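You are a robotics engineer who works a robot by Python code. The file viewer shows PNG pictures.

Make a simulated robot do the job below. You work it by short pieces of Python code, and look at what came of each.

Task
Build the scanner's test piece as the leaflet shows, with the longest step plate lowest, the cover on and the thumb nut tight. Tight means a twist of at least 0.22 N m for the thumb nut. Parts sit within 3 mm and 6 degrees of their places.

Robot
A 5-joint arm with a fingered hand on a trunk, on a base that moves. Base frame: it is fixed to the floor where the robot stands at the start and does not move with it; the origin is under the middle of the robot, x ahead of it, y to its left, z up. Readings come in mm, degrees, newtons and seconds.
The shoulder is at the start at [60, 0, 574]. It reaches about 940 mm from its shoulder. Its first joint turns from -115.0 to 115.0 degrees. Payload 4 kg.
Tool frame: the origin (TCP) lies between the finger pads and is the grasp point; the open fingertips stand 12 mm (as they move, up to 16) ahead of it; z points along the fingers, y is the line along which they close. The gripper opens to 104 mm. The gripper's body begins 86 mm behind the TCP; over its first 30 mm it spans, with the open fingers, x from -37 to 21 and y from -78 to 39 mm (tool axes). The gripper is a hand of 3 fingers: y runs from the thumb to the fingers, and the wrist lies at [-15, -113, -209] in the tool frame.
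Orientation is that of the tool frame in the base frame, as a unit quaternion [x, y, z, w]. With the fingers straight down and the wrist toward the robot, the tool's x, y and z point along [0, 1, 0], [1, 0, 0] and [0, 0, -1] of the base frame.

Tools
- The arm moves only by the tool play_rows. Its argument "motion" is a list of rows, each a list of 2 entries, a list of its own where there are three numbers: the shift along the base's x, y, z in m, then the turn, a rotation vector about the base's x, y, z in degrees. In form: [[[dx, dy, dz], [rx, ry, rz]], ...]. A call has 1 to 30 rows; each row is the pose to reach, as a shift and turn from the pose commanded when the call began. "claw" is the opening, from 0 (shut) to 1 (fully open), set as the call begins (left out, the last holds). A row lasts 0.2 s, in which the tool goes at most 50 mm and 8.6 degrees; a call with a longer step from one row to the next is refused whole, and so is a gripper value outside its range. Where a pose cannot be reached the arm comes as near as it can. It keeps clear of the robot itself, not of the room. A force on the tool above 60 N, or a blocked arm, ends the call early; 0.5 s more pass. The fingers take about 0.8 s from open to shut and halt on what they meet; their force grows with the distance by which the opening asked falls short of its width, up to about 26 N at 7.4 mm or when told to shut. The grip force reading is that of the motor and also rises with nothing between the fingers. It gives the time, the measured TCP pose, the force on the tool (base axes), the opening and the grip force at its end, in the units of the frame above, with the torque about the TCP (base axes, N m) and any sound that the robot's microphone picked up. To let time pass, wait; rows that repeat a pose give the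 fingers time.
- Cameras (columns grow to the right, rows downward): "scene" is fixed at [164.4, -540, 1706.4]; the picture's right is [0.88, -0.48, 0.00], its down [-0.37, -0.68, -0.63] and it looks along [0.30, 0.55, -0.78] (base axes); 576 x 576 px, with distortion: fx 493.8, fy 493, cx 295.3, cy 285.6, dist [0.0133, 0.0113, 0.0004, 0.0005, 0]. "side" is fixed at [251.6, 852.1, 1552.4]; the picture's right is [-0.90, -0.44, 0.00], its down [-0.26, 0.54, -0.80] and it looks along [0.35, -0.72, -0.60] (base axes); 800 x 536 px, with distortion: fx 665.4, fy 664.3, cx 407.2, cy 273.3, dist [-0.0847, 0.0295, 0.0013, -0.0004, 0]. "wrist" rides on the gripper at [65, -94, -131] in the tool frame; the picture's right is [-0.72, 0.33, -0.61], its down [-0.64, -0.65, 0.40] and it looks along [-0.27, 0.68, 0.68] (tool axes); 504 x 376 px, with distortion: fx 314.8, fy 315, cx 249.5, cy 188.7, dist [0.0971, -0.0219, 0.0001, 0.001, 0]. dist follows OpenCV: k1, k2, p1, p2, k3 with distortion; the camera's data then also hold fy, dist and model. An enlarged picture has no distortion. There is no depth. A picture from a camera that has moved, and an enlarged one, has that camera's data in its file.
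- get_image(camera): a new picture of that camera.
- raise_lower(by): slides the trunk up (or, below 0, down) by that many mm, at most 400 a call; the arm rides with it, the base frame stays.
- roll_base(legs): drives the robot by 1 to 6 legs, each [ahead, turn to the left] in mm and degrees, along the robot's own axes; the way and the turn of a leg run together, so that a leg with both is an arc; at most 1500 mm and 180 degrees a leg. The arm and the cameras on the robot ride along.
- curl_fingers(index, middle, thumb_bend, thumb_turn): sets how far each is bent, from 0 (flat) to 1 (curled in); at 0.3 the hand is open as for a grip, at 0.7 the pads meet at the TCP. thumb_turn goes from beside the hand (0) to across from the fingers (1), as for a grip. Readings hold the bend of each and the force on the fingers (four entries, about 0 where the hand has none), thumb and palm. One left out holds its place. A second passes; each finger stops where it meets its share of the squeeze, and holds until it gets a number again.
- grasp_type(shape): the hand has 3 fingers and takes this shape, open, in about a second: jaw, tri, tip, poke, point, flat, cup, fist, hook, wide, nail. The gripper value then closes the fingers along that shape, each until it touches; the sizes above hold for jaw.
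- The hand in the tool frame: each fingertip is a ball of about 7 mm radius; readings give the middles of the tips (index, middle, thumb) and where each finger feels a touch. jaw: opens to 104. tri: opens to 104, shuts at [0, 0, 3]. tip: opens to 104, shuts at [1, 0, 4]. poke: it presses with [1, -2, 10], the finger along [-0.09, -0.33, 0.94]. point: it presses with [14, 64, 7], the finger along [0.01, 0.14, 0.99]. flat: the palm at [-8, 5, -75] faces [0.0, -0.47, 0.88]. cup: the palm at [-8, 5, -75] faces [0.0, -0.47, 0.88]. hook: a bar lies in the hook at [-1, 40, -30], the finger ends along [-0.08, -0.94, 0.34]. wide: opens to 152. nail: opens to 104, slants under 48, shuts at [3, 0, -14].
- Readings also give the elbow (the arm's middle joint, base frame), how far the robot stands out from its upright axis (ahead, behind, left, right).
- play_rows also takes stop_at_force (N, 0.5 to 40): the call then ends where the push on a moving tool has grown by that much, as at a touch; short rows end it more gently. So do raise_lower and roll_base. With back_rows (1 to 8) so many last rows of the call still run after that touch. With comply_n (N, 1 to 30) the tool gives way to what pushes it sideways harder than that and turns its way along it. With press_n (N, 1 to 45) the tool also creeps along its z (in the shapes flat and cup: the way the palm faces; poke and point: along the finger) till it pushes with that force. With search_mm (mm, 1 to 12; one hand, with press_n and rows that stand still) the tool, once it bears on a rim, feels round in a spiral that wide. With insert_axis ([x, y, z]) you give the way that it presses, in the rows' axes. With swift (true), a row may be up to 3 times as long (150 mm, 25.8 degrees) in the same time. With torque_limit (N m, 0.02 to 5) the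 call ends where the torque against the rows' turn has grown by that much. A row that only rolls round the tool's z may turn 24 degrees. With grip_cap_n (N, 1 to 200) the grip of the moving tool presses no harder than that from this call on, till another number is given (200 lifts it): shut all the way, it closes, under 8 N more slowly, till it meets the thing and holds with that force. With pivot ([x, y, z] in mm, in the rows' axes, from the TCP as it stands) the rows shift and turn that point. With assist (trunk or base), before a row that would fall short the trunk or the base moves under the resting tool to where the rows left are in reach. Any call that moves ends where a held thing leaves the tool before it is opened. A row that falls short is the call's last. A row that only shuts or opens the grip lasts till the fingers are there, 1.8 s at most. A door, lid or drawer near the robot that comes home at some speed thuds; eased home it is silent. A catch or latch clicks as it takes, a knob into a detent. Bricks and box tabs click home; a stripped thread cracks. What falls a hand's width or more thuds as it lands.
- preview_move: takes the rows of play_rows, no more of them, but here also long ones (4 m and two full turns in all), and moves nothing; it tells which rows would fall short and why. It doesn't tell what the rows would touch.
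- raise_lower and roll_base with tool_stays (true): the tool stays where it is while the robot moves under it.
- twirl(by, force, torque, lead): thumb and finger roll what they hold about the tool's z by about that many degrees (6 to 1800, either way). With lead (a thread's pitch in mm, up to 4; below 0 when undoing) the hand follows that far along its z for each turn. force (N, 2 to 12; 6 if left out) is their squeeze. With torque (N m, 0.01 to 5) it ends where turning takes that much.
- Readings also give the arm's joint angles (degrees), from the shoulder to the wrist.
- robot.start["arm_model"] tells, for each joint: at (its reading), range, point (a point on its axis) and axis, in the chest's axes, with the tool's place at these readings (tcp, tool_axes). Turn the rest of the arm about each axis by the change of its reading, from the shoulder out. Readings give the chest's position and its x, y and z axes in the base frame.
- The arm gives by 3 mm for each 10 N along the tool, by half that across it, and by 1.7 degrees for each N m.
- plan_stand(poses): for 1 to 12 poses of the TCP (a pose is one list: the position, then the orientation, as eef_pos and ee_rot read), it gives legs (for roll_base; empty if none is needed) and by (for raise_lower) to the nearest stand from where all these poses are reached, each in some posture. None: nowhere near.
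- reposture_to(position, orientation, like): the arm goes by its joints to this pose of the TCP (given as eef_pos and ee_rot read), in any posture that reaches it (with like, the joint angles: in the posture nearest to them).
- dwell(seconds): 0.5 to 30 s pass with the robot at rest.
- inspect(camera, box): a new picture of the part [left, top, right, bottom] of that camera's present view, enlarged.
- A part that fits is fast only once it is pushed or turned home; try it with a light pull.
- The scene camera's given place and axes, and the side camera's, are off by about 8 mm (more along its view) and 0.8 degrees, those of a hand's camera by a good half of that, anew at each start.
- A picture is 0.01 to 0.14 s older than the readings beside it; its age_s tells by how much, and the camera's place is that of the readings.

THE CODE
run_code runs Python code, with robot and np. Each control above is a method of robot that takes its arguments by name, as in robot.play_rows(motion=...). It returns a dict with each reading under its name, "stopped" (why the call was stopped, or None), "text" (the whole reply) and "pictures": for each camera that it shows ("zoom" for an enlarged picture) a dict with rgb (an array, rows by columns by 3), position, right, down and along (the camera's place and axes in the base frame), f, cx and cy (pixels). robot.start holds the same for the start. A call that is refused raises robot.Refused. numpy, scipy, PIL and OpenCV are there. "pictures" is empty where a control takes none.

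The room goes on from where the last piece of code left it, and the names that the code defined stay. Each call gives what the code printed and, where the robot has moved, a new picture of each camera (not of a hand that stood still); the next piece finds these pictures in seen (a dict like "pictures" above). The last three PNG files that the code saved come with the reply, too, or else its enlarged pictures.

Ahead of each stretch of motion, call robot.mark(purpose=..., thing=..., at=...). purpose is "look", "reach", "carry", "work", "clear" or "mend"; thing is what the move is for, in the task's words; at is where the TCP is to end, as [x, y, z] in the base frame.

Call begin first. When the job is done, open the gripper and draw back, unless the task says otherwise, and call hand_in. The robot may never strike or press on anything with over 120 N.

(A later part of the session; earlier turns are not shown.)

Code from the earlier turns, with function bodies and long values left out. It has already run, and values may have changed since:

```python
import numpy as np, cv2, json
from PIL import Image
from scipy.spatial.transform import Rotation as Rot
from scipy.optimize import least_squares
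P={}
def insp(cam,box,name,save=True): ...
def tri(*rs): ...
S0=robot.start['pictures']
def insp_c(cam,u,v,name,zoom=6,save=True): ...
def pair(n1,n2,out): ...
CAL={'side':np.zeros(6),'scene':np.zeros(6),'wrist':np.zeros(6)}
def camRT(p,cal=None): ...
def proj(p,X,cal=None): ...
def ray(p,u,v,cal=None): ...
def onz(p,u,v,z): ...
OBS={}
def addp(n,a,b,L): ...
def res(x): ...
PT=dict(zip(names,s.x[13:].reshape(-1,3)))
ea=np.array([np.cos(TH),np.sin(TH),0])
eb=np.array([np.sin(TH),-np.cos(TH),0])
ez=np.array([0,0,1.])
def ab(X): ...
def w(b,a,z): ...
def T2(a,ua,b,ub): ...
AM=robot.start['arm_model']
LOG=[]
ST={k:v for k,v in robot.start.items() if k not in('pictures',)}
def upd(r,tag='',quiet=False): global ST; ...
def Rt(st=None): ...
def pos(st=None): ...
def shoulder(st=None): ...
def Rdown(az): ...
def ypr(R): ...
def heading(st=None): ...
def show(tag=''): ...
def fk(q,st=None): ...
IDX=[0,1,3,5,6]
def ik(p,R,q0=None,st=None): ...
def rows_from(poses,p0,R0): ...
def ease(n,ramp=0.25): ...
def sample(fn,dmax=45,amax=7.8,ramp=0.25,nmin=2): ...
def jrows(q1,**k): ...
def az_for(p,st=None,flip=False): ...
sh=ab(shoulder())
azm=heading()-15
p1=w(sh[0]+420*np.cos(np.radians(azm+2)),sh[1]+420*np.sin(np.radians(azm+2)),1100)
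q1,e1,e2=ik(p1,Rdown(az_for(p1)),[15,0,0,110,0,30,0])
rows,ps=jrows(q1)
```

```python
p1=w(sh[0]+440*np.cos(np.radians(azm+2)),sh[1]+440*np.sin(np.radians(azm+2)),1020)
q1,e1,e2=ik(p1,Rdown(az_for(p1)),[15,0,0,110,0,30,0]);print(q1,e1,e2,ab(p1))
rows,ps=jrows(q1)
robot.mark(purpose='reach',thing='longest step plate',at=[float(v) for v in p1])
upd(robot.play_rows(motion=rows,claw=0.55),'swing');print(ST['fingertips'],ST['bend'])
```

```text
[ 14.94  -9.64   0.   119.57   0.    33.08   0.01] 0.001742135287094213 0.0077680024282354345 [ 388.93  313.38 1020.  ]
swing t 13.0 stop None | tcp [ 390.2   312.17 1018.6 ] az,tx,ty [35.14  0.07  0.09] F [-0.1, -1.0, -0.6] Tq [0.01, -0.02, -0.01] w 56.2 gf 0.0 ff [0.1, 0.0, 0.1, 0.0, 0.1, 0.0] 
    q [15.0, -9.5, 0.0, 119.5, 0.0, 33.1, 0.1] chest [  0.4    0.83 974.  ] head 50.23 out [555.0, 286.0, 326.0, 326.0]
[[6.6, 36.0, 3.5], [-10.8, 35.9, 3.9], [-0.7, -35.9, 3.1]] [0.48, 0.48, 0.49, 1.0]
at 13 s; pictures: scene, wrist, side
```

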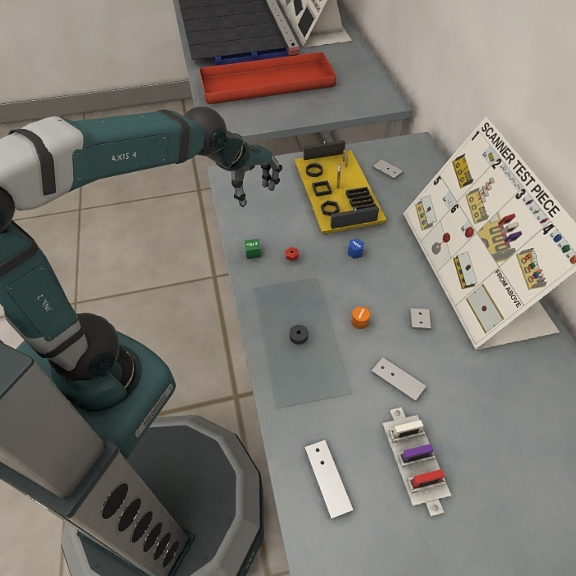

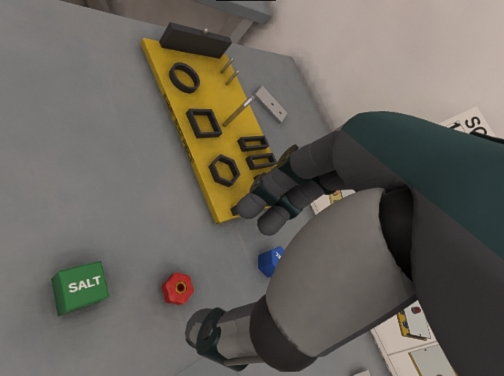

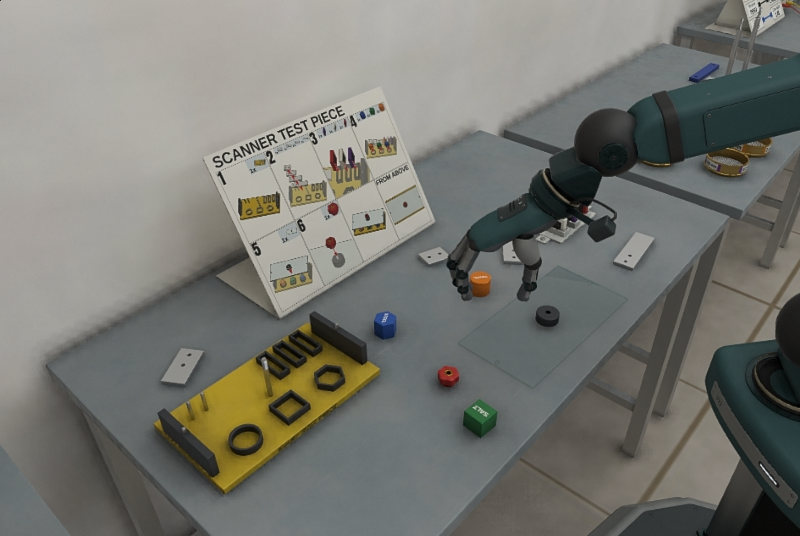

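```python
def look(cam,X,name,zoom=6,save=True):
    u,v=proj(P[cam+'0'] if cam!='wrist' else wristnow(),X);return insp_c(cam,u,v,name,zoom,save)
def wristnow():
    p=dict(robot.get_image(camera='wrist')['pictures']['wrist']);p['cam']='wrist';p['rgb']=np.array(p['rgb']).astype(np.uint8);return p
def tool(v,st=None): return pos(st)+Rt(st)@np.array(v,float)
STS={}
STS['A']=ST
look('side',tool([0,0,-45]),'hA_s',5,False);look('scene',tool([0,-10,-45]),'hA_c',6,False);pair('hA_s','hA_c','o1')
insp('wrist',[140,10,308,136],'wA1',False);insp('wrist',[40,220,208,346],'wA2',False);pair('wA1','wA2','o2')
print({k:v for k,v in P['wA1'].items() if k!='rgb'})
R=Rt();print(R.T@(P['wA1']['position']-pos()),R.T@P['wA1']['along'],R.T@P['wA1']['right'])
```

```text
{'position': array([ 346.2,  228.4, 1151.3]), 'right': array([ 0.56, -0.56,  0.61]), 'down': array([-0.39, -0.83, -0.4 ]), 'along': array([ 0.73, -0.02, -0.68]), 'f': 954.3, 'cx': 327.7, 'cy': 530.3, 'age_s': 0.043, 'cam': 'wrist', 'eef_pos': None, 'ee_rot': None}
[  64.97  -95.29 -132.48] [-0.27  0.68  0.68] [-0.72  0.33 -0.61]
at 13 s; pictures: o1.png, o2.png
```

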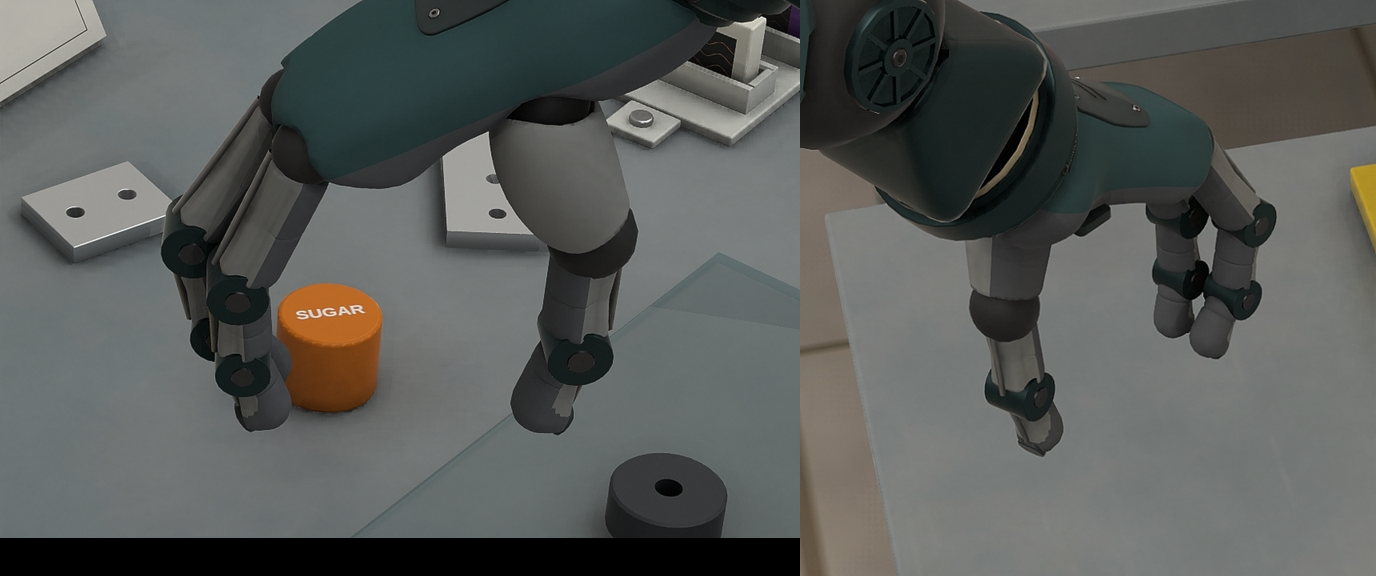

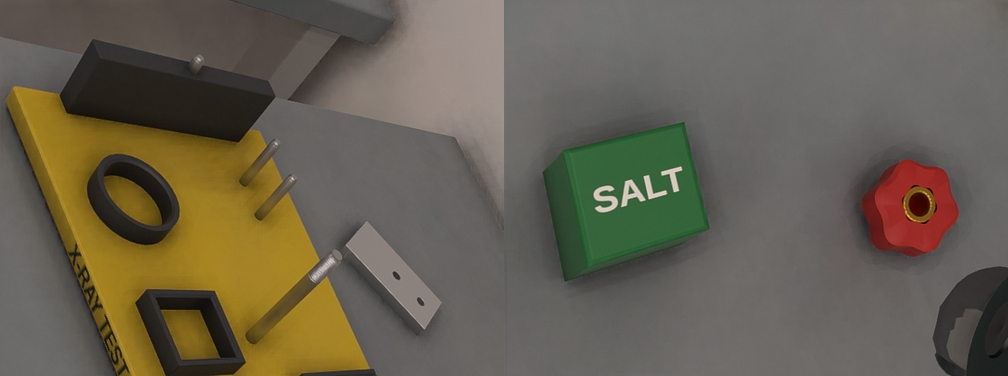

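```python
print(repr(P['wA1']['right']),P['wA1']['right'].tolist(),P['wA1']['position'].tolist())
r=robot.get_image(camera='wrist');print(r.keys(),r.get('text'))
look('side',tool([0,-60,-160]),'hA2_s',5,False)
def overlay(name,pts=None,lines=None,out=None,col=(255,0,0)):
    p=P[name] if isinstance(name,str) else name;im=p['rgb'].copy()
    for X in (pts if pts is not None else []):
        u,v=proj(p,np.array(X,float));cv2.drawMarker(im,(int(round(u)),int(round(v))),col,cv2.MARKER_CROSS,9,1)
    for L in (lines or []):
        uv=proj(p,np.array(L,float));cv2.polylines(im,[np.round(uv*16).astype(np.int32)],False,col,1,cv2.LINE_AA,4)
    if out: Image.fromarray(im).save(out+'.png')
    return im
def hcat(ims,out):
    H=max(i.shape[0] for i in ims);Image.fromarray(np.concatenate([np.pad(i,((0,H-i.shape[0]),(0,0),(0,0))) for i in ims],1)).save(out+'.png')
pts=[tool(t) for t in ST['fingertips']]+[tool([-15.06+h,-113.5,-209.2]) for h in(-50,0,50)]
hcat([overlay('hA_s',pts),overlay('hA_c',pts)],'o1');hcat([overlay('hA2_s',pts)],'o2')
W=[PT[k] for k in PT]
hcat([overlay('wA1',W),overlay('wA2',W)],'o3')
```

```text
array([ 0.56, -0.56,  0.61]) [0.555, -0.5633, 0.6121] [346.2, 228.4, 1151.3]
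dict_keys(['stopped', 'text', 'taken', 'pictures']) taken
at 13 s; pictures: o1.png, o2.png, o3.png
```

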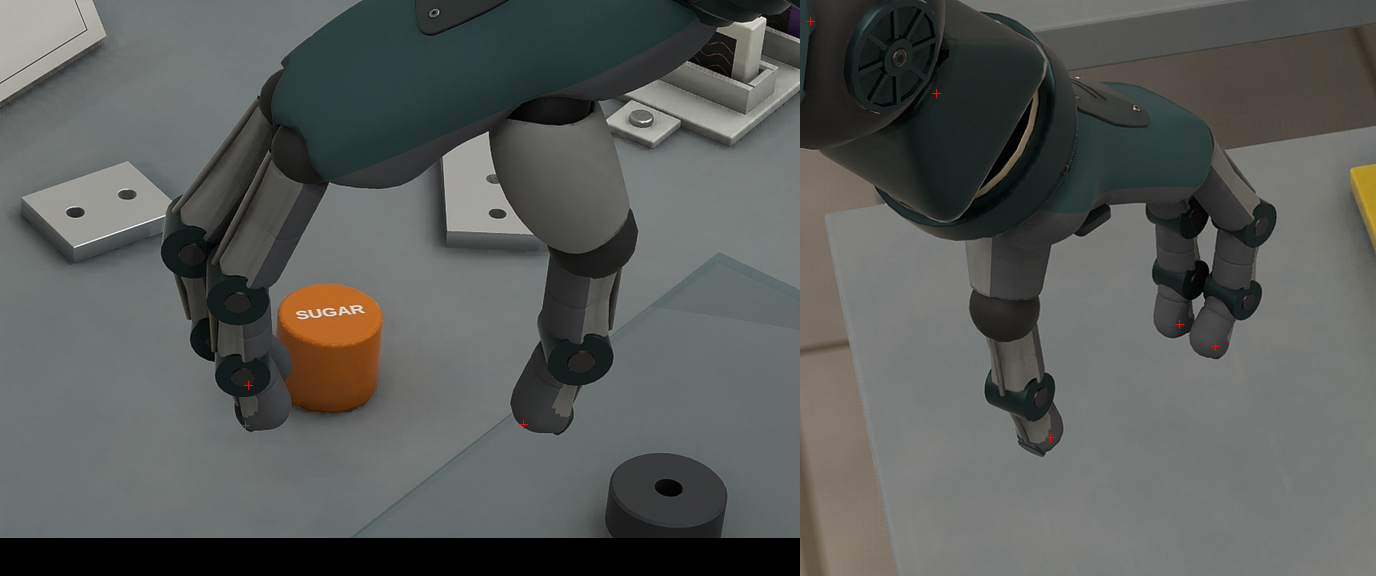

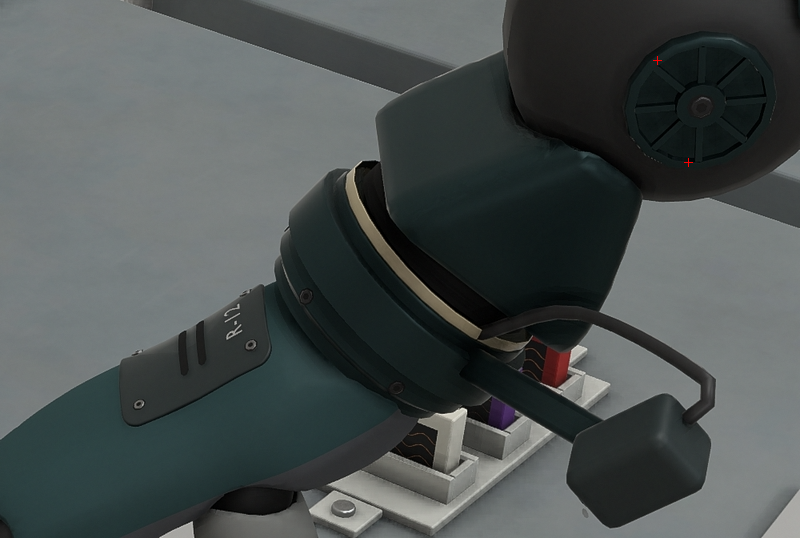

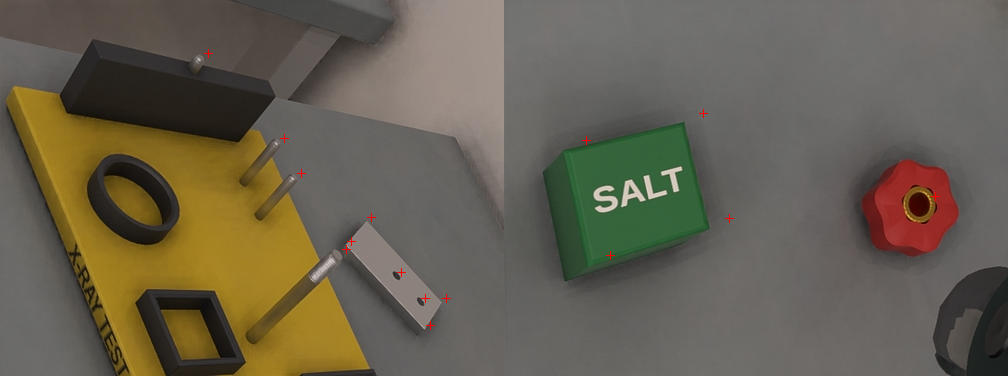

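```python
s0={k:v for k,v in robot.start.items()}
Rc0=np.array([S0['wrist'][k] for k in('right','down','along')]).T
MR=Rt(s0).T@Rc0;Mt=Rt(s0).T@(S0['wrist']['position']-pos(s0));print(MR.T.round(4).tolist(),Mt)
def toolpose(p):
    Rc=np.array([p[k] for k in('right','down','along')]).T;R=Rc@MR.T;u,_,vt=np.linalg.svd(R);R=u@vt
    return np.array(p['position'])-R@Mt,R
tp,tR=toolpose(P['wA1']);print(ab(tp),ypr(tR),ab(pos()),ypr(Rt()),ab(fk(ST['joint angles'])[0]),ypr(fk(ST['joint angles'])[1]))
STN={'A':toolpose(P['wA1']),'0':(pos(s0),Rt(s0))}
PST={'wA1':'A','wA2':'A','hA_s':'A','hA_c':'A','hA2_s':'A','leg1':'0','hc':'0'}
OBS['wp1'].append(('wA1',(199,59)));OBS['pin1'].append(('wA1',(278,141)));OBS['pin2'].append(('wA1',(294,177)));OBS['stud'].append(('wA1',(338,256)))
OBS['p72_0'].append(('wA1',(420,301.5)));OBS['p72_1'].append(('wA1',(396,275.5)));OBS['p72_2'].append(('wA1',(441,302)));OBS['p72_3'].append(('wA1',(424,329)));OBS['p72_4'].append(('wA1',(366,221)));OBS['p72_5'].append(('wA1',(345,245)))
OBS['nut'].append(('wA2',(415.5,204)))
OBS['cube_3'].append(('wA2',(180,123)));OBS['cube_0'].append(('wA2',(205,229)));OBS['cube_2'].append(('wA2',(61,151)));OBS['cube_1'].append(('wA2',(85,269)))
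TOBS={'capL':[('hA2_s',(701.5,106))],'capR':[('hA_c',(99,58))],
 'scr_fl':[('hA2_s',(139.5,404.5)),('hA_s',(434,13)),('leg1',(705.5,126))],
 'scr_bl':[('hA2_s',(251.5,345.5)),('leg1',(758,60))],
 'scr_fr':[('hA2_s',(138,352)),('hA_c',(337,108)),('leg1',(611.5,81)),('hc',(268,220))],
 'scr_br':[('hA2_s',(245,291)),('leg1',(665,17))]}
TP={'capL':np.array([35,-113.5,-209.2]),'capR':np.array([-65,-113.5,-209.2]),'scr_fl':np.array([5,-10,-125.]),'scr_bl':np.array([5,-30,-150.]),'scr_fr':np.array([-35,-10,-125.]),'scr_br':np.array([-35,-30,-150.])}
def BA(verbose=True,sp=0.5,sr=0.1):
    global PT,TP,STC,ZP
    names=list(OBS);tn=list(TOBS);sn=list(STN)
    X0=np.array([PT[n] if n in PT else tri(*[ray(P[a],*b) for a,b in OBS[n]])[0] for n in names])
    def unpack(x):
        cal={'side':x[:6],'scene':x[6:12],'wrist':x[12:18]};i=19
        X=x[i:i+3*len(names)].reshape(-1,3);i+=3*len(names);T=x[i:i+3*len(tn)].reshape(-1,3);i+=3*len(tn)
        return cal,x[18],X,dict(zip(tn,T)),dict(zip(sn,x[i:].reshape(-1,6)))
    def res(x,rep=False):
        cal,zp,X,T,S=unpack(x);r=[];cache={}
        SR={k:Rot.from_rotvec(np.radians(v[3:])).as_matrix() for k,v in S.items()}
        def pj(a,Y):
            if a not in cache: cache[a]=camRT(P[a],cal)
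            R,t=cache[a];y=(Y-t)@R;p=P[a];return np.array([p['cx']+p['f']*y[0]/y[2],p['cy']+p['f']*y[1]/y[2]])
        for n,Xi in zip(names,X):
            for a,b in OBS[n]:
                Y=Xi
                if P[a]['cam']=='wrist':
                    k=PST[a];Y=STN[k][0]+SR[k].T@(Xi-STN[k][0]-S[k][:3])
                e=pj(a,Y)-b;r+=list(e)
                if rep and np.abs(e).max()>1.8: print('  big',n,a,e)
            if n[0]=='p' and n[1]!='i': r.append((Xi[2]-zp)/0.05)
        for n in tn:
            for a,b in TOBS[n]:
                k=PST[a];e=pj(a,STN[k][0]+S[k][:3]+SR[k]@STN[k][1]@T[n])-b;r+=list(e)
                if rep and np.abs(e).max()>1.8: print('  big',n,a,e)
        r+=list(((T['capL']+T['capR'])/2-[-15.06,-113.5,-209.2])/0.4)+list((T['capL']-T['capR'])[1:]/0.1)
        for c in (x[:6],x[6:12]): r+=list(c/np.array([4,4,7,.5,.5,.5]))
        r+=list(x[12:18]/np.array([2.5,2.5,4,.3,.3,.3]))
        for k in sn: r+=list(S[k]/np.array([sp]*3+[sr]*3))
        return np.array(r)
    x0=np.r_[CAL['side'],CAL['scene'],CAL['wrist'],814,X0.ravel(),np.array([TP[n] for n in tn]).ravel(),np.zeros(6*len(sn))]
    s=least_squares(res,x0,loss='soft_l1',f_scale=2,x_scale='jac')
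    cal,ZP,X,TP,STC=unpack(s.x);CAL.update(cal);PT=dict(zip(names,X))
    if verbose:
        print(CAL,'zplate',ZP,'rms',np.sqrt(np.mean(s.fun**2)));res(s.x,True);print(TP);print(STC)
        for n in ['stud','pin1','pin2','wp1','wp2','nut','boss','p120_0','p120_1']: print(n,ab(PT[n]))
BA()
```

```text
[[-0.7186, 0.3258, -0.6144], [-0.6407, -0.6538, 0.4027], [-0.2704, 0.683, 0.6785]] [  65.01  -94.72 -131.13]
[ 389.7   312.13 1019.91] [35.23  0.05  0.16] [ 390.2   312.17 1018.6 ] [35.14  0.07  0.09] [ 389.66  313.13 1019.47] [35.15  0.09  0.06]
{'side': array([-6.31,  3.17, -5.04,  0.2 , -0.45,  0.1 ]), 'scene': array([-3.43,  4.93,  7.43, -0.27, -0.77,  0.33]), 'wrist': array([ 1.83, -3.96,  7.81,  0.01, -0.09, -0.07])} zplate 805.9697235778447 rms 0.4478270155882566
{'capL': array([  22.91, -113.57, -209.27]), 'capR': array([ -52.95, -113.56, -209.27]), 'scr_fl': array([   3.82,    0.81, -114.99]), 'scr_bl': array([   3.74,  -24.5 , -132.88]), 'scr_fr': array([ -21.07,    0.97, -115.07]), 'scr_br': array([ -21.19,  -23.69, -133.44])}
{'A': array([ 0.04,  0.12, -0.24, -0.02,  0.02,  0.  ]), '0': array([-0.03, -0.2 ,  0.35,  0.  ,  0.  ,  0.  ])}
stud [639.63 515.59 887.95]
pin1 [688.   622.1  848.62]
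pin2 [687.87 597.75 848.23]
wp1 [639.92 658.24 861.4 ]
wp2 [639.09 373.23 861.72]
nut [462.35 308.51 820.38]
boss [424.1   81.58 819.61]
p120_0 [ 398.81 -165.89  805.97]
p120_1 [ 401.37 -189.92  805.98]
at 13 s; pictures: none, as the robot has not moved
```

```python
def plate_pose(n):
    h0,h1=ab(PT[n+'_0']),ab(PT[n+'_1']);C=np.array([ab(PT[f'{n}_{i}']) for i in range(2,6)]);c=C.mean(0)
    d=(C[0]+C[1]-C[2]-C[3])/2;L=np.linalg.norm(d[:2]);Wd=(np.linalg.norm(C[0]-C[1])+np.linalg.norm(C[2]-C[3]))/2
    return c,np.degrees(np.arctan2(-d[0],d[1])),L,Wd,np.linalg.norm(h0-c),np.linalg.norm(h1-c)
for n in('p120','p96','p72','p48'): print(n,plate_pose(n))
def stand_for(tcp_ba,az,bline,flip=False):
    # centre 'a' of the robot (heading along a, on the line b=bline) that gives tool azimuth az at tcp
    t=np.radians(az);o=-15.06 if flip else 15.06
    r=(tcp_ba[0]-bline+o*np.sin(t))/np.cos(t);return tcp_ba[1]-r*np.sin(t)-o*np.cos(t)-60,r
def simlegs(legs,st=None):
    c=ab((st or ST)['chest position'])[:2].copy();h=np.radians(heading(st))
    for L,T in legs:
        T=np.radians(T)
        if abs(T)<1e-6: c+=L*np.array([np.cos(h),np.sin(h)])
        else: c+=L/T*np.array([np.sin(h+T)-np.sin(h),-np.cos(h+T)+np.cos(h)])
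        h+=T
    return c,np.degrees(h)
c,az,*_=plate_pose('p120');at,r=stand_for(c,az,-25);print(at,r)
legs=[[-76,90-heading()]];cc,h=simlegs(legs);legs.append([at-cc[1],0]);print(legs,simlegs(legs))
legs=[[float(a),float(b)] for a,b in legs]
robot.mark(purpose='reach',thing='longest step plate',at=[float(v) for v in w(c[0],c[1],812)])
upd(robot.roll_base(legs=legs),'drive')
```

```text
p120 (array([ 404.19, -216.78,  805.97]), np.float64(6.102346498731475), np.float64(128.24053248028295), np.float64(39.5451821116779), np.float64(51.17200745035902), np.float64(27.0031534156209))
p96 (array([593.8 , -64.4 , 805.97]), np.float64(36.563155725689406), np.float64(102.40398594152776), np.float64(40.26892527507179), np.float64(38.173552472803955), np.float64(14.066385959135955))
p72 (array([801.72, 565.59, 805.97]), np.float64(-147.86740908755564), np.float64(76.07655586141428), np.float64(40.14271746230564), np.float64(25.176539518380896), np.float64(1.1045199320066252))
p48 (array([692.97,  62.19, 805.97]), np.float64(-18.7202668846646), np.float64(49.754797864216854), np.float64(39.79048795355646), np.float64(12.195622482577368), np.float64(12.027014335084429))
-337.81038212290946 433.24464717202034
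[[-76, np.float64(39.76534826115522)], [np.float64(-268.5981171915572), 0]] (array([ -24.93, -337.81]), np.float64(90.0))
drive t 16.9 stop None | tcp [  75.2   152.21 1020.4 ] az,tx,ty [74.9   0.11 -0.03] F [-0.9, 0.6, 0.9] Tq [0.02, 0.0, -0.04] w 56.2 gf 0.2 ff [0.1, 0.1, 0.0, 0.0, 0.1, 0.1] 
    q [14.9, -9.4, 0.0, 119.4, 0.0, 33.1, -0.1] chest [ -25.59 -337.38  975.  ] head 89.65 out [555.0, 286.0, 326.0, 326.0]
at 17 s; pictures: scene, wrist, side
```

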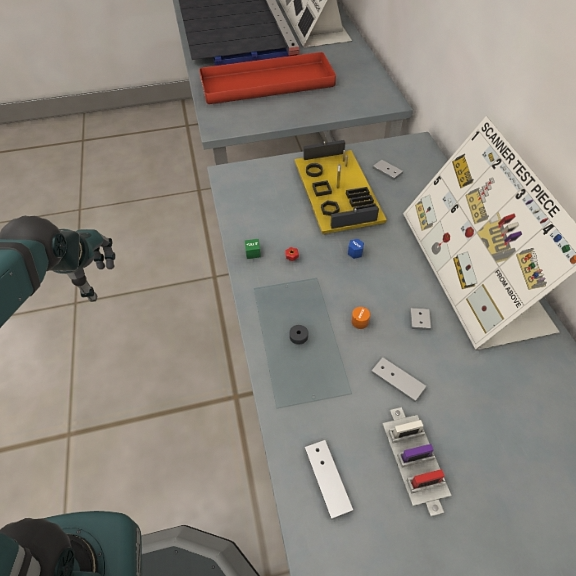

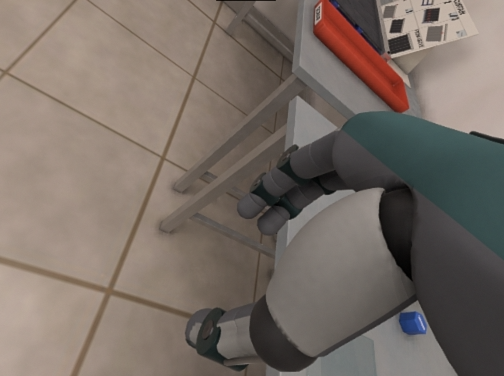

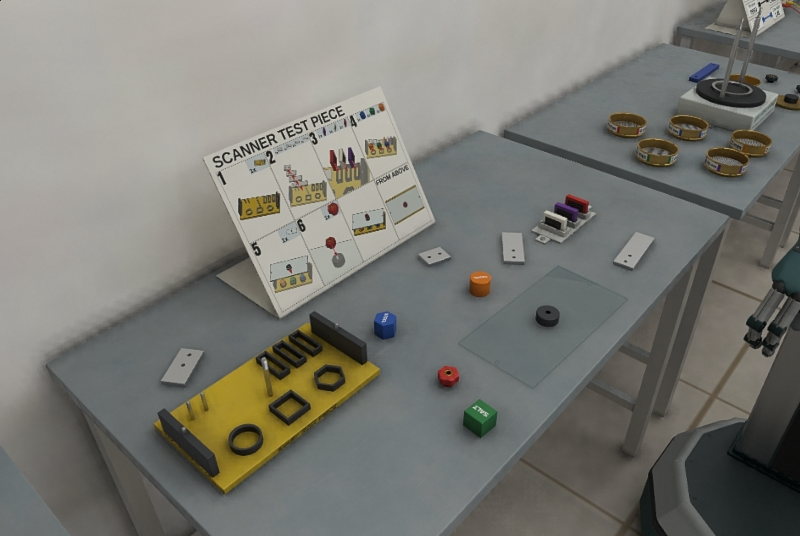

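```python
from scipy.ndimage import gaussian_filter1d
def best_pose():
    p=wristnow();a,R=toolpose(p);f,Rf=fk(ST['joint angles'])
    return (a+pos())/2,Rot.from_matrix([R,Rt()]).mean().as_matrix()
def polar(p):
    d=ab(p-shoulder());return np.array([np.hypot(d[0],d[1]),np.arctan2(d[1],d[0]),p[2]])
def unpolar(v):
    s=shoulder();return np.r_[s[:2],0]+eb*v[0]*np.cos(v[1])+ea*v[0]*np.sin(v[1])+ez*v[2]
def path_fn(p0,pts,smooth=25):
    # polyline in polar coordinates round the shoulder, corners rounded, fingers straight down
    V=[polar(p0)]+[polar(p) for p in pts];D=[]
    for a,b in zip(V,V[1:]):
        n=max(2,int(np.linalg.norm(unpolar(a)-unpolar(b))*2));D+=[a+(b-a)*t for t in np.arange(n)/n]
    D=np.array(D+[V[-1]])
    if len(pts)>1 and smooth>0:
        m=min(int(smooth*4),len(D)-1);E=np.r_[2*D[0]-D[m:0:-1],D,2*D[-1]-D[-2:-m-2:-1]]
        D=gaussian_filter1d(E,smooth,axis=0,mode='nearest')[m:-m]
    def fn(s):
        i=s*(len(D)-1);k=min(int(i),len(D)-2);p=unpolar(D[k]+(D[k+1]-D[k])*(i-k));return p,Rdown(az_for(p))
    return fn
def plan(pts,dmax=45,smooth=25,nmin=2,ramp=0.25,tilt=None):
    p0,R0=best_pose();fn=path_fn(p0,[w(*p) for p in pts],smooth)
    ps=sample(fn,dmax=dmax,nmin=nmin,ramp=ramp);return rows_from(ps[1:],p0,ps[0][1]),ps
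def mv(pts,purpose,thing,dmax=45,smooth=25,nmin=2,ramp=0.25,hold=0,tag='mv',**k):
    rows,ps=plan(pts,dmax,smooth,nmin,ramp);rows+=[rows[-1]]*hold
    if purpose: robot.mark(purpose=purpose,thing=thing,at=[float(v) for v in w(*pts[-1])])
    return upd(robot.play_rows(motion=rows,**k),tag)
def station(k):
    p=wristnow();STN[k]=best_pose();STS[k]=ST
    # wrist pictures carry their own reading; keep that as the station's pose
    STN[k]=toolpose(p);print('station',k,ab(STN[k][0]),ypr(STN[k][1]));return p
mv([(c[0]-8,c[1]+60,900),(c[0],c[1],852)],'reach','longest step plate',smooth=40)
station('B')
look('side',tool([0,0,-10]),'hB_s',6,False);look('scene',tool([0,0,10]),'hB_c',4,False);pair('hB_s','hB_c','o1')
look('side',tool([0,-60,-160]),'hB2_s',5,False);look('scene',tool([0,-60,-160]),'hB2_c',4,False);pair('hB2_s','hB2_c','o2')
look('wrist',PT['p120_1'],'wB1',2.5,False);hcat([overlay('wB1',[PT[k] for k in PT])],'o3')
```

```text
mv t 20.9 stop None | tcp [ 403.86 -216.89  850.4 ] az,tx,ty [ 6.11  0.32 -0.03] F [-0.5, -0.1, -0.3] Tq [0.01, 0.04, 0.0] w 56.2 gf 0.1 ff [0.0, 0.0, 0.0, 0.0, 0.0, 0.1] 
    q [83.7, 4.8, 0.0, 135.5, 0.0, 2.9, -0.1] chest [ -25.59 -336.96  975.  ] head 89.68 out [286.0, 286.0, 326.0, 499.0]
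station B [ 403.2  -218.55  850.84] [5.94 0.25 0.11]
at 21 s; pictures: scene, wrist, side, o1.png, o2.png, o3.png
```

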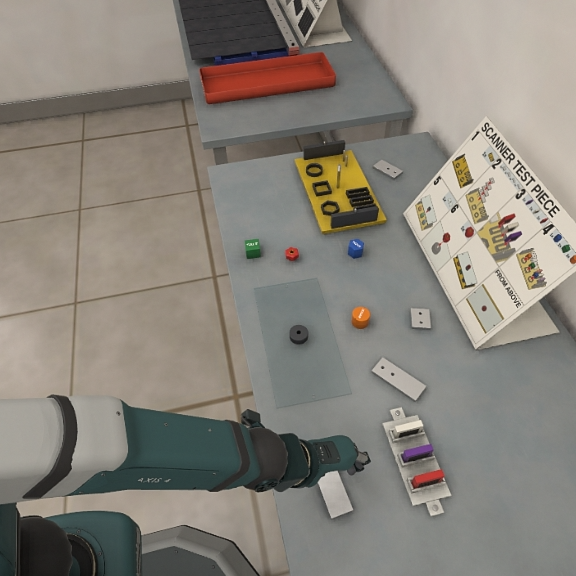

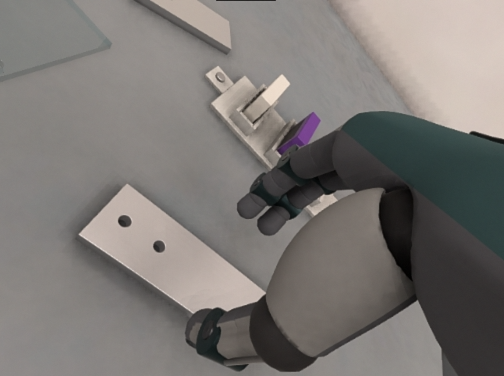

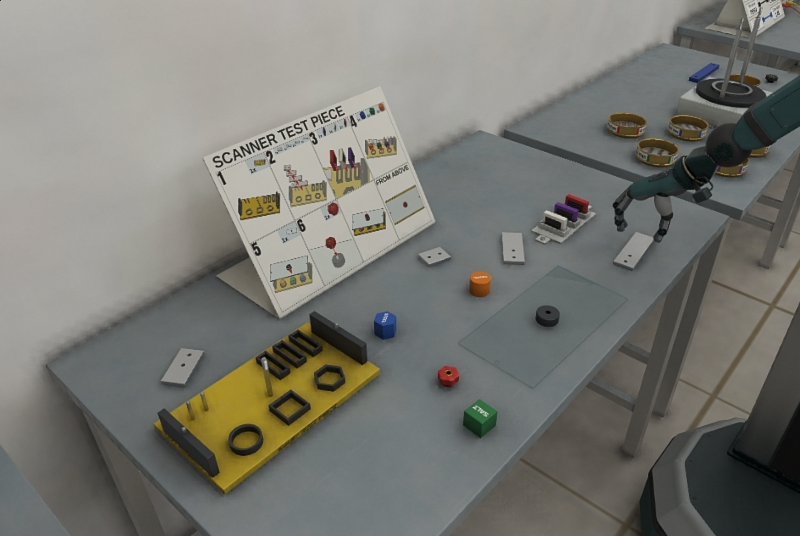

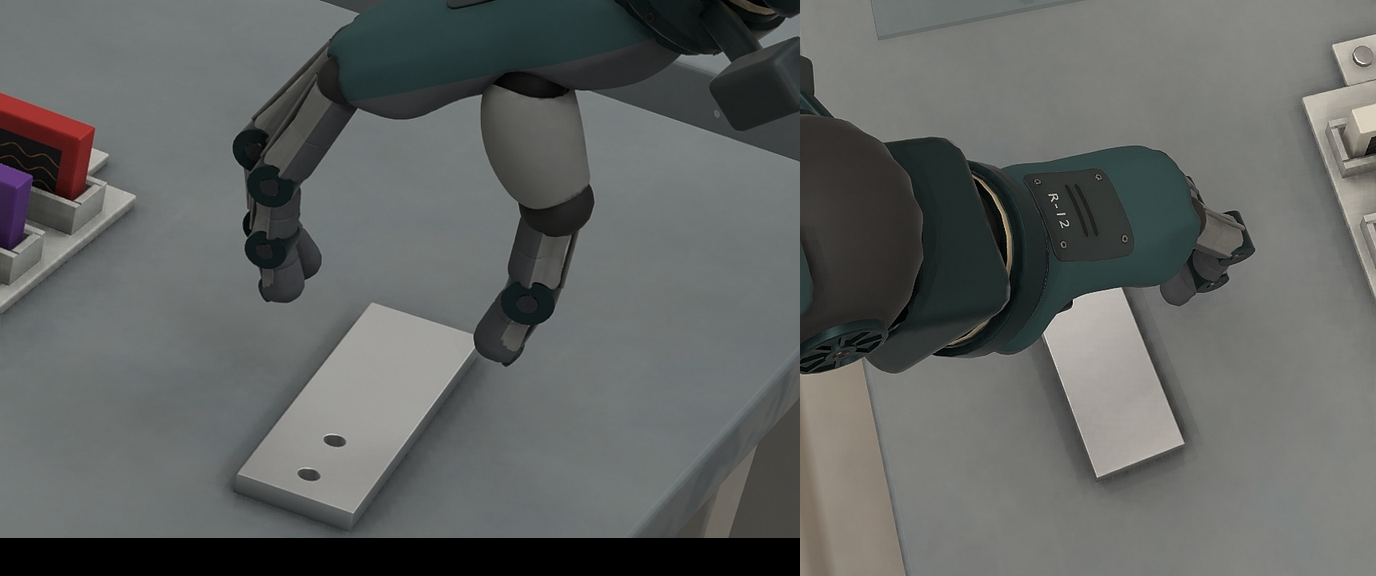

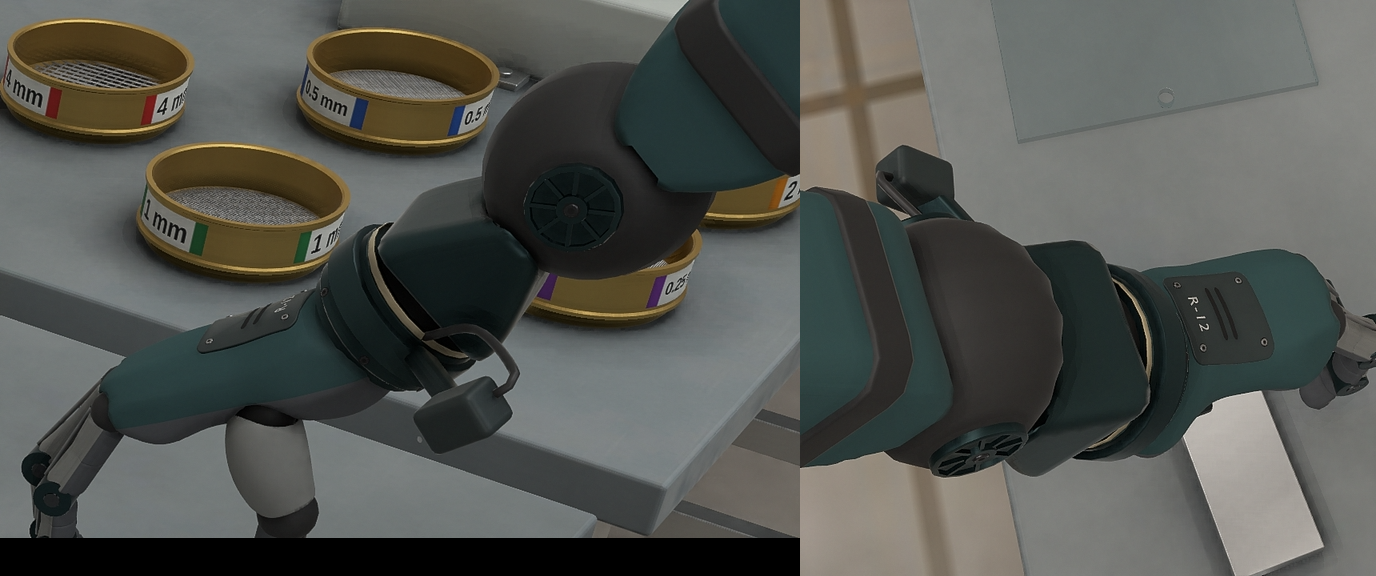

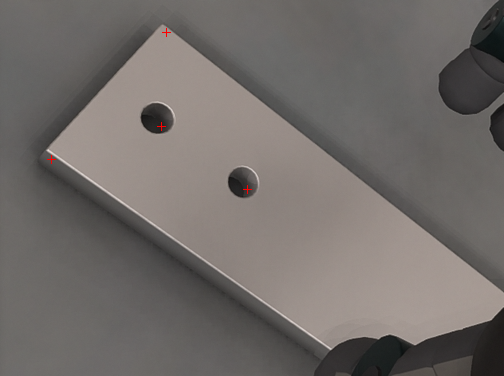

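```python
insp('wrist',[85,0,305,150],'wB2',False)
for k in ['wB1','wB2','hB_s','hB_c','hB2_s','hB2_c']: PST[k]='B'
OBS['p120_0'].append(('wB1',(157.5,117.5)));OBS['p120_1'].append(('wB1',(243.5,182)));OBS['p120_2'].append(('wB1',(163,24)));OBS['p120_3'].append(('wB1',(47,150)))
TOBS['capL'].append(('hB2_s',(571.5,210)));TOBS['capR'].append(('hB2_c',(180,460)))
TOBS['scr_fl']+=[('hB2_s',(210,341)),('hB2_c',(438.5,280.5))];TOBS['scr_bl']+=[('hB2_s',(285,316.5)),('hB2_c',(374.5,285))]
TOBS['scr_fr']+=[('hB2_c',(464.5,342))];TOBS['scr_br']+=[('hB2_c',(403,348))]
BA(sp=0.7,sr=0.12)
hcat([overlay('wB2',[PT[k] for k in PT])],'o3')
```

```text
{'side': array([-4.82,  3.54, -3.05,  0.23, -0.48,  0.07]), 'scene': array([-2.81,  4.45,  9.89, -0.26, -0.84,  0.3 ]), 'wrist': array([ 2.08, -3.12,  7.9 ,  0.13, -0.14, -0.11])} zplate 807.2446898173367 rms 0.4574697604796886
{'capL': array([  23.63, -113.6 , -209.27]), 'capR': array([ -53.73, -113.62, -209.27]), 'scr_fl': array([   3.88,    0.38, -114.96]), 'scr_bl': array([   3.88,  -24.92, -132.84]), 'scr_fr': array([ -20.94,    0.74, -115.06]), 'scr_br': array([ -21.05,  -24.02, -133.38])}
{'A': array([-0.29,  0.37, -0.07, -0.02,  0.03, -0.05]), '0': array([ 0.24, -0.39,  0.63,  0.01,  0.02,  0.02]), 'B': array([ 0.06, -0.11, -0.32, -0.03, -0.02,  0.02])}
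stud [638.   515.04 888.88]
pin1 [686.06 621.27 849.73]
pin2 [685.96 596.99 849.34]
wp1 [638.09 657.27 862.47]
wp2 [637.61 373.1  862.75]
nut [461.46 308.44 821.54]
boss [423.58  82.08 820.77]
p120_0 [ 398.64 -164.62  807.24]
p120_1 [ 401.18 -188.63  807.25]
at 21 s; pictures: o3.png
```

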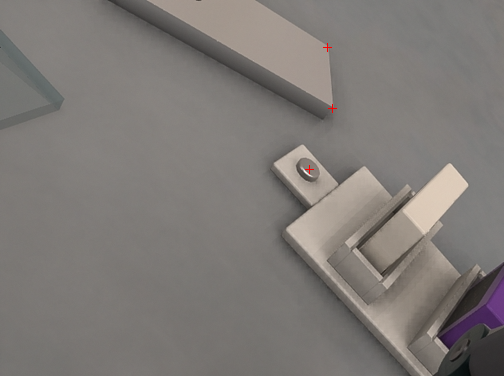

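```python
OBS['rs1'].append(('wB2',(308,168.5)));OBS['p96_5'].append(('wB2',(333,109)));OBS['p96_4'].append(('wB2',(328,47)))
c,az,*_=plate_pose('p120');print(c,az)
def vrows(dxy,zs,zxy=None):
    # rows straight down/up; a sideways mend dxy (b,a) is spread over the first rows
    p0,R0=best_pose();out=[];n=zxy or 1
    for i,dz in enumerate(zs):
        f=min(1,(i+1)/n);p=p0+w(dxy[0]*f,dxy[1]*f,dz);out.append((p,Rdown(az_for(p))))
    return rows_from(out,p0,Rdown(az_for(p0)))
p0=ab(best_pose()[0]);print(p0)
zs=[842,834,827,822,819,817,815.5,814.5,813.5,812.5,811.5,810.5,809.5]
robot.mark(purpose='reach',thing='longest step plate',at=[float(v) for v in w(c[0],c[1],812)])
upd(robot.play_rows(motion=vrows(c[:2]-p0[:2],np.array(zs)-p0[2],3),stop_at_force=2.0),'down');print(ST['text'])
look('side',tool([0,0,0]),'g_s',6,False);look('wrist',tool([10,0,5]),'g_w',2,False);pair('g_s','g_w','o1')
```

```text
[ 404.06 -215.47  807.24] 6.152685592162988
[ 403.53 -217.72  850.62]
down t 24.2 stop stopped in row 12: the force on the tool changed by as much as was asked; the commanded pose now lies on the row's line, as far along as the tool got | tcp [ 405.24 -215.07  811.3 ] az,tx,ty [6.11 0.34 0.14] F [0.2, -0.1, 0.8] Tq [0.02, -0.02, -0.01] w 56.1 gf 0.1 ff [0.3, 0.4, 0.0, 0.1, 0.0, 0.1] 
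    q [83.5, 10.7, 0.0, 136.7, 0.0, -4.2, 0.1] chest [ -25.5  -336.94  975.  ] head 89.68 out [286.0, 286.0, 326.0, 500.0]
time: 24.2
eef_pos: [335.6, -312.8, 811.3]
ee_rot: [0.76, 0.65, -0.001, -0.003]
force: [0.2, -0.1, 0.8]
wrist_torque: [0.02, -0.02, -0.01]
width: 56.1
gripper_force: 0.1
shape: jaw
bend: [0.48, 0.48, 0.49, 1.0]
finger forces: [0.3, 0.4, 0.0, 0.1, 0.0, 0.1]
fingertips: [[6.6, 36.0, 3.5], [-10.8, 35.9, 3.9], [-0.7, -35.9, 3.1]]
touch: [-, [-7.9, 34.6, 12.4], -]
joint angles: [83.5, 10.7, 0.0, 136.7, 0.0, -4.2, 0.1]
elbow: [0.3, -273.8, 1301.5]
joints allow a turn about the tool's z of: [0.0, 0.0]
trunk travel left (down, up): [-487.0, 503.0]
robot x, y, heading: [-111.8, -319.1, 74.5]
stands out: [286.0, 286.0, 326.0, 500.0]
chest position: [-112.0, -318.8, 975.0]
chest axes: [[0.2647, 0.9643, 0.0], [-0.9643, 0.2647, 0.0], [0.0, 0.0, 1.0]]
stopped in row 12: the force on the tool changed by as much as was asked; the commanded pose now lies on the row's line, as far along as the tool got
at 24 s; pictures: scene, wrist, side, o1.png
```

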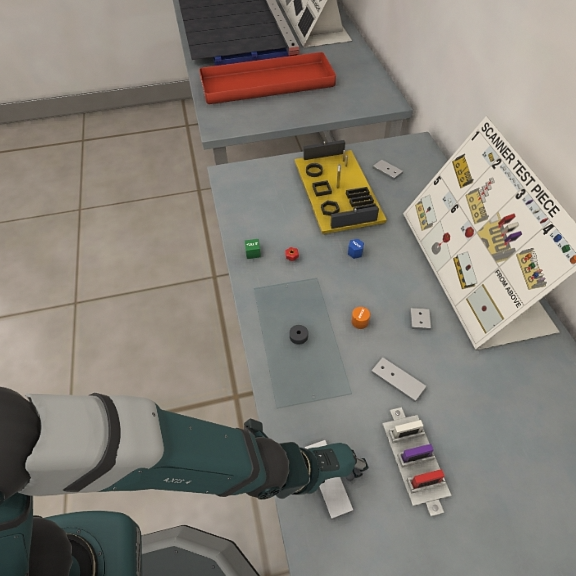

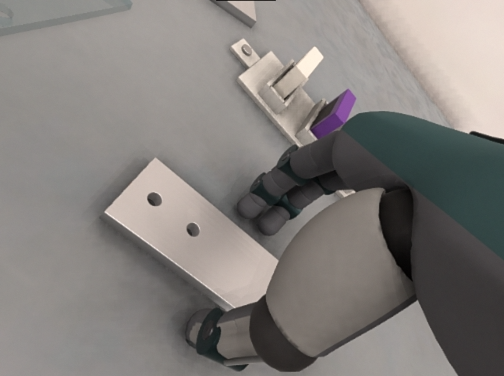

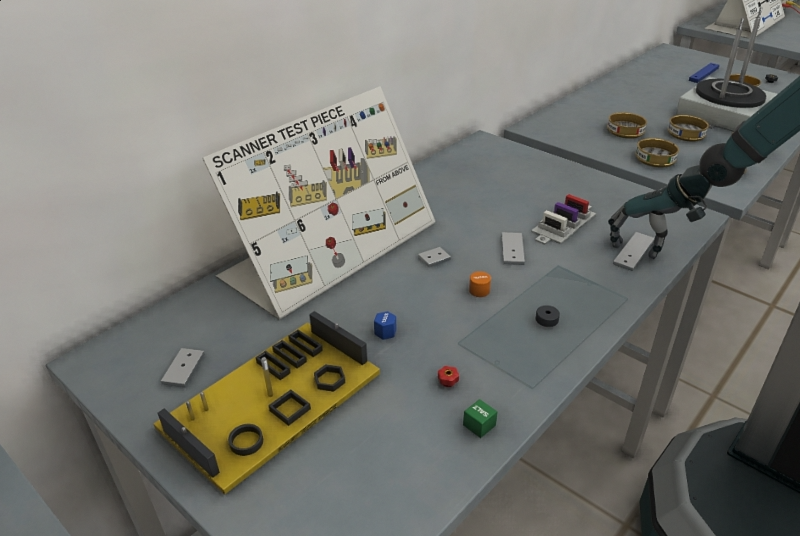

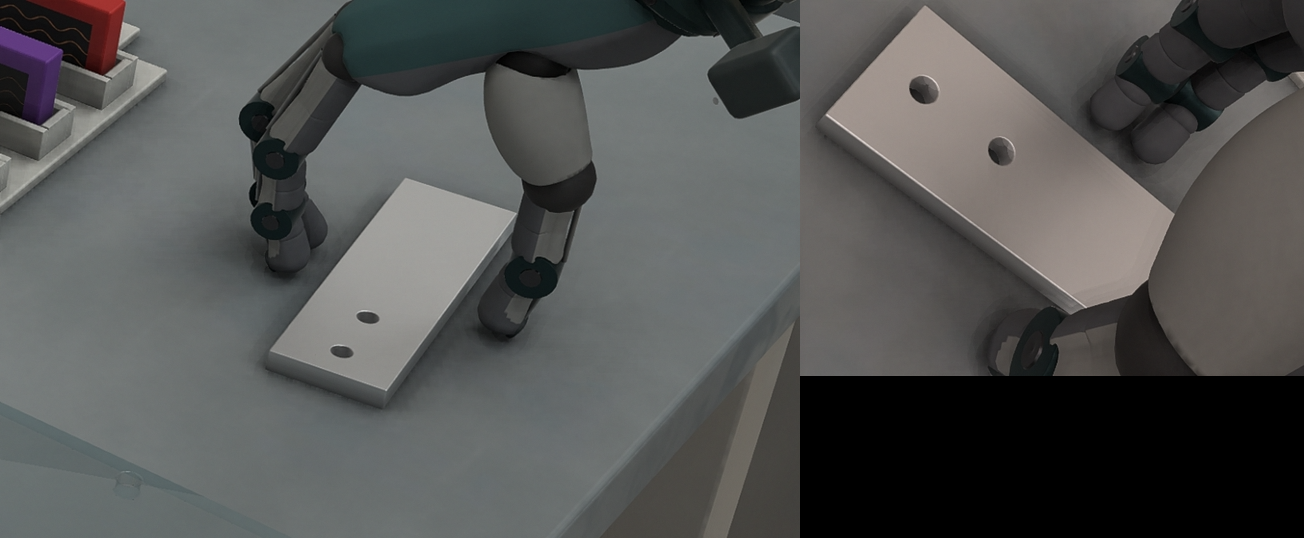

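```python
Z0=[[0.,0.,0.],[0.,0.,0.]]
robot.mark(purpose='reach',thing='longest step plate',at=[float(v) for v in pos()])
upd(robot.play_rows(motion=[Z0],claw=0.0,grip_cap_n=12),'close');print(ST['text'])
look('side',tool([0,0,0]),'g_s',6,False);look('wrist',tool([10,0,5]),'g_w',2,False);pair('g_s','g_w','o1')
```

```text
close t 25.5 stop None | tcp [ 405.31 -214.95  811.4 ] az,tx,ty [6.11 0.34 0.14] F [0.2, -0.4, 1.1] Tq [-0.01, 0.02, 0.0] w 36.9 gf 11.6 ff [2.9, 1.4, 0.1, 0.0, 3.6, 0.1] 
    q [83.5, 10.7, 0.0, 136.7, 0.0, -4.2, 0.2] chest [ -25.5  -336.94  974.9 ] head 89.68 out [286.0, 286.0, 326.0, 494.0]
time: 25.5
eef_pos: [335.7, -312.7, 811.4]
ee_rot: [0.76, 0.65, -0.001, -0.003]
force: [0.2, -0.4, 1.1]
mean force: [0.55, -0.14, 0.95]
wrist_torque: [-0.01, 0.02, 0.0]
width: 36.9
gripper_force: 11.6
shape: jaw
bend: [0.57, 0.57, 0.55, 1.0]
finger forces: [2.9, 1.4, 0.1, 0.0, 3.6, 0.1]
fingertips: [[5.6, 24.2, 4.0], [-11.2, 24.8, 3.9], [-0.7, -26.8, 3.0]]
touch: [[7.6, 19.7, 5.4], [-11.0, 19.5, 3.8], [0.7, -21.6, 3.7]]
joint angles: [83.5, 10.7, 0.0, 136.7, 0.0, -4.2, 0.2]
elbow: [0.3, -273.8, 1301.5]
joints allow a turn about the tool's z of: [0.0, 0.0]
trunk travel left (down, up): [-487.0, 503.0]
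robot x, y, heading: [-111.8, -319.1, 74.5]
stands out: [286.0, 286.0, 326.0, 494.0]
chest position: [-112.0, -318.8, 974.9]
chest axes: [[0.2647, 0.9643, 0.0], [-0.9643, 0.2647, 0.0], [0.0, 0.0, 1.0]]
at 25 s; pictures: scene, wrist, side, o1.png
```

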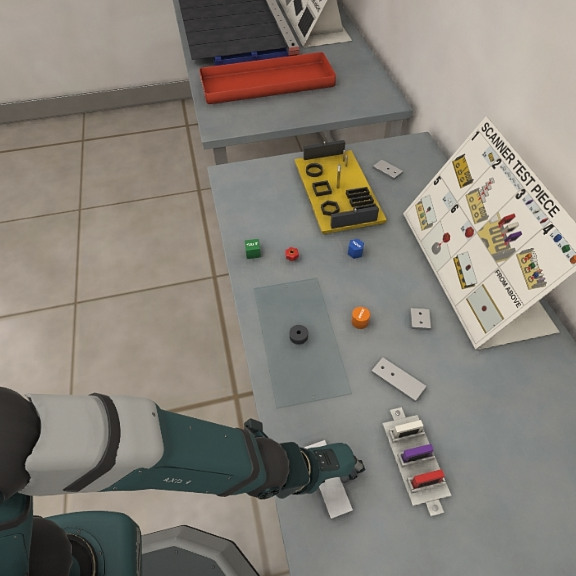

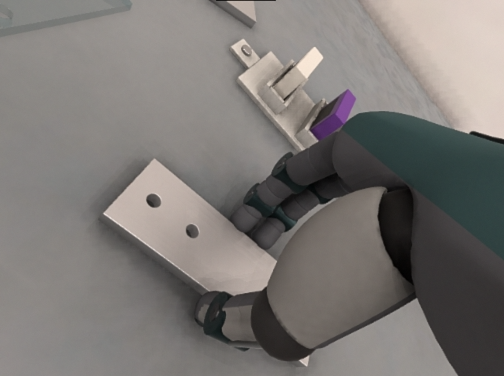

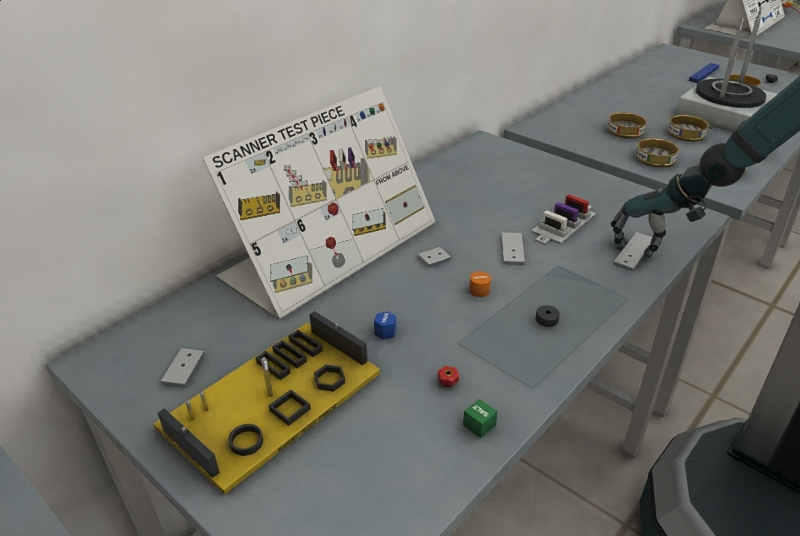

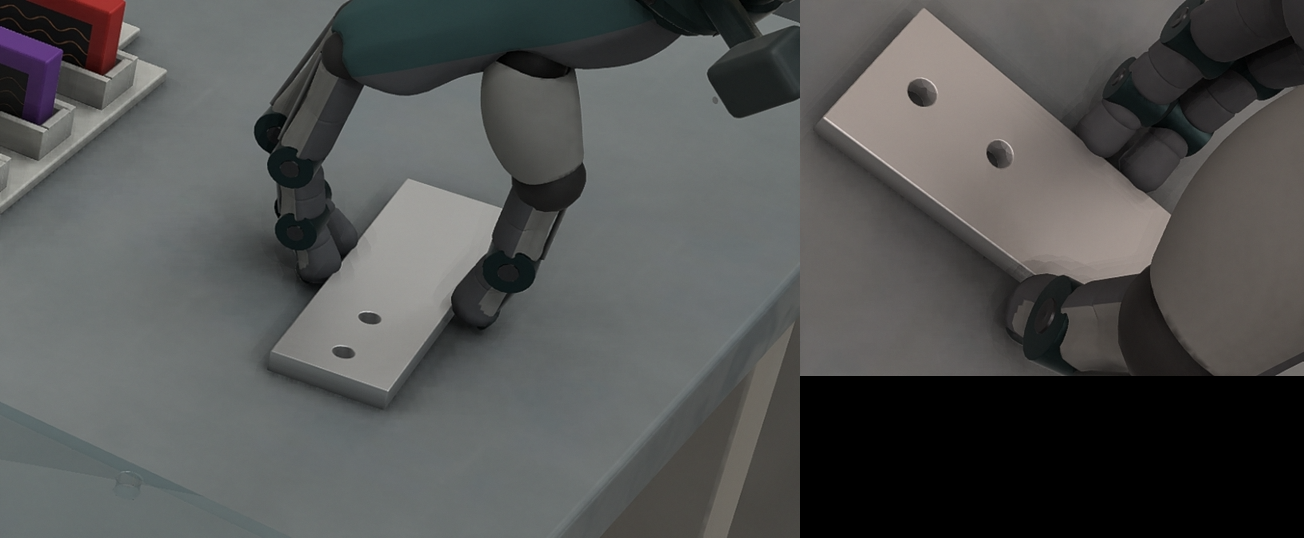

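```python
robot.mark(purpose='carry',thing='longest step plate',at=[float(v) for v in pos()+[0,0,40]])
upd(robot.play_rows(motion=vrows((0,0),[2,6,12,20,29,36,40])),'lift');print(ST['fingertips'],ST['touch'])
look('side',tool([0,0,0]),'g_s',6,False);look('wrist',tool([10,0,5]),'g_w',2,False);pair('g_s','g_w','o1')
```

```text
lift t 27.3 stop None | tcp [ 405.28 -214.85  851.6 ] az,tx,ty [6.11 0.34 0.14] F [1.3, 0.2, -1.4] Tq [0.0, 0.03, 0.04] w 29.0 gf 12.7 ff [6.1, 3.1, 0.0, 0.0, 10.1, 0.0] 
    q [83.4, 4.7, 0.0, 135.1, 0.0, 3.3, 0.2] chest [ -25.4  -336.91  975.  ] head 89.68 out [286.0, 286.0, 326.0, 491.0]
[[6.2, 20.6, 3.9], [-10.4, 21.1, 3.4], [0.5, -21.5, 3.4]] [[6.3, 15.5, 3.6], [-11.4, 15.7, 3.9], [-5.4, -24.3, 10.6]]
at 27 s; pictures: scene, wrist, side, o1.png
```

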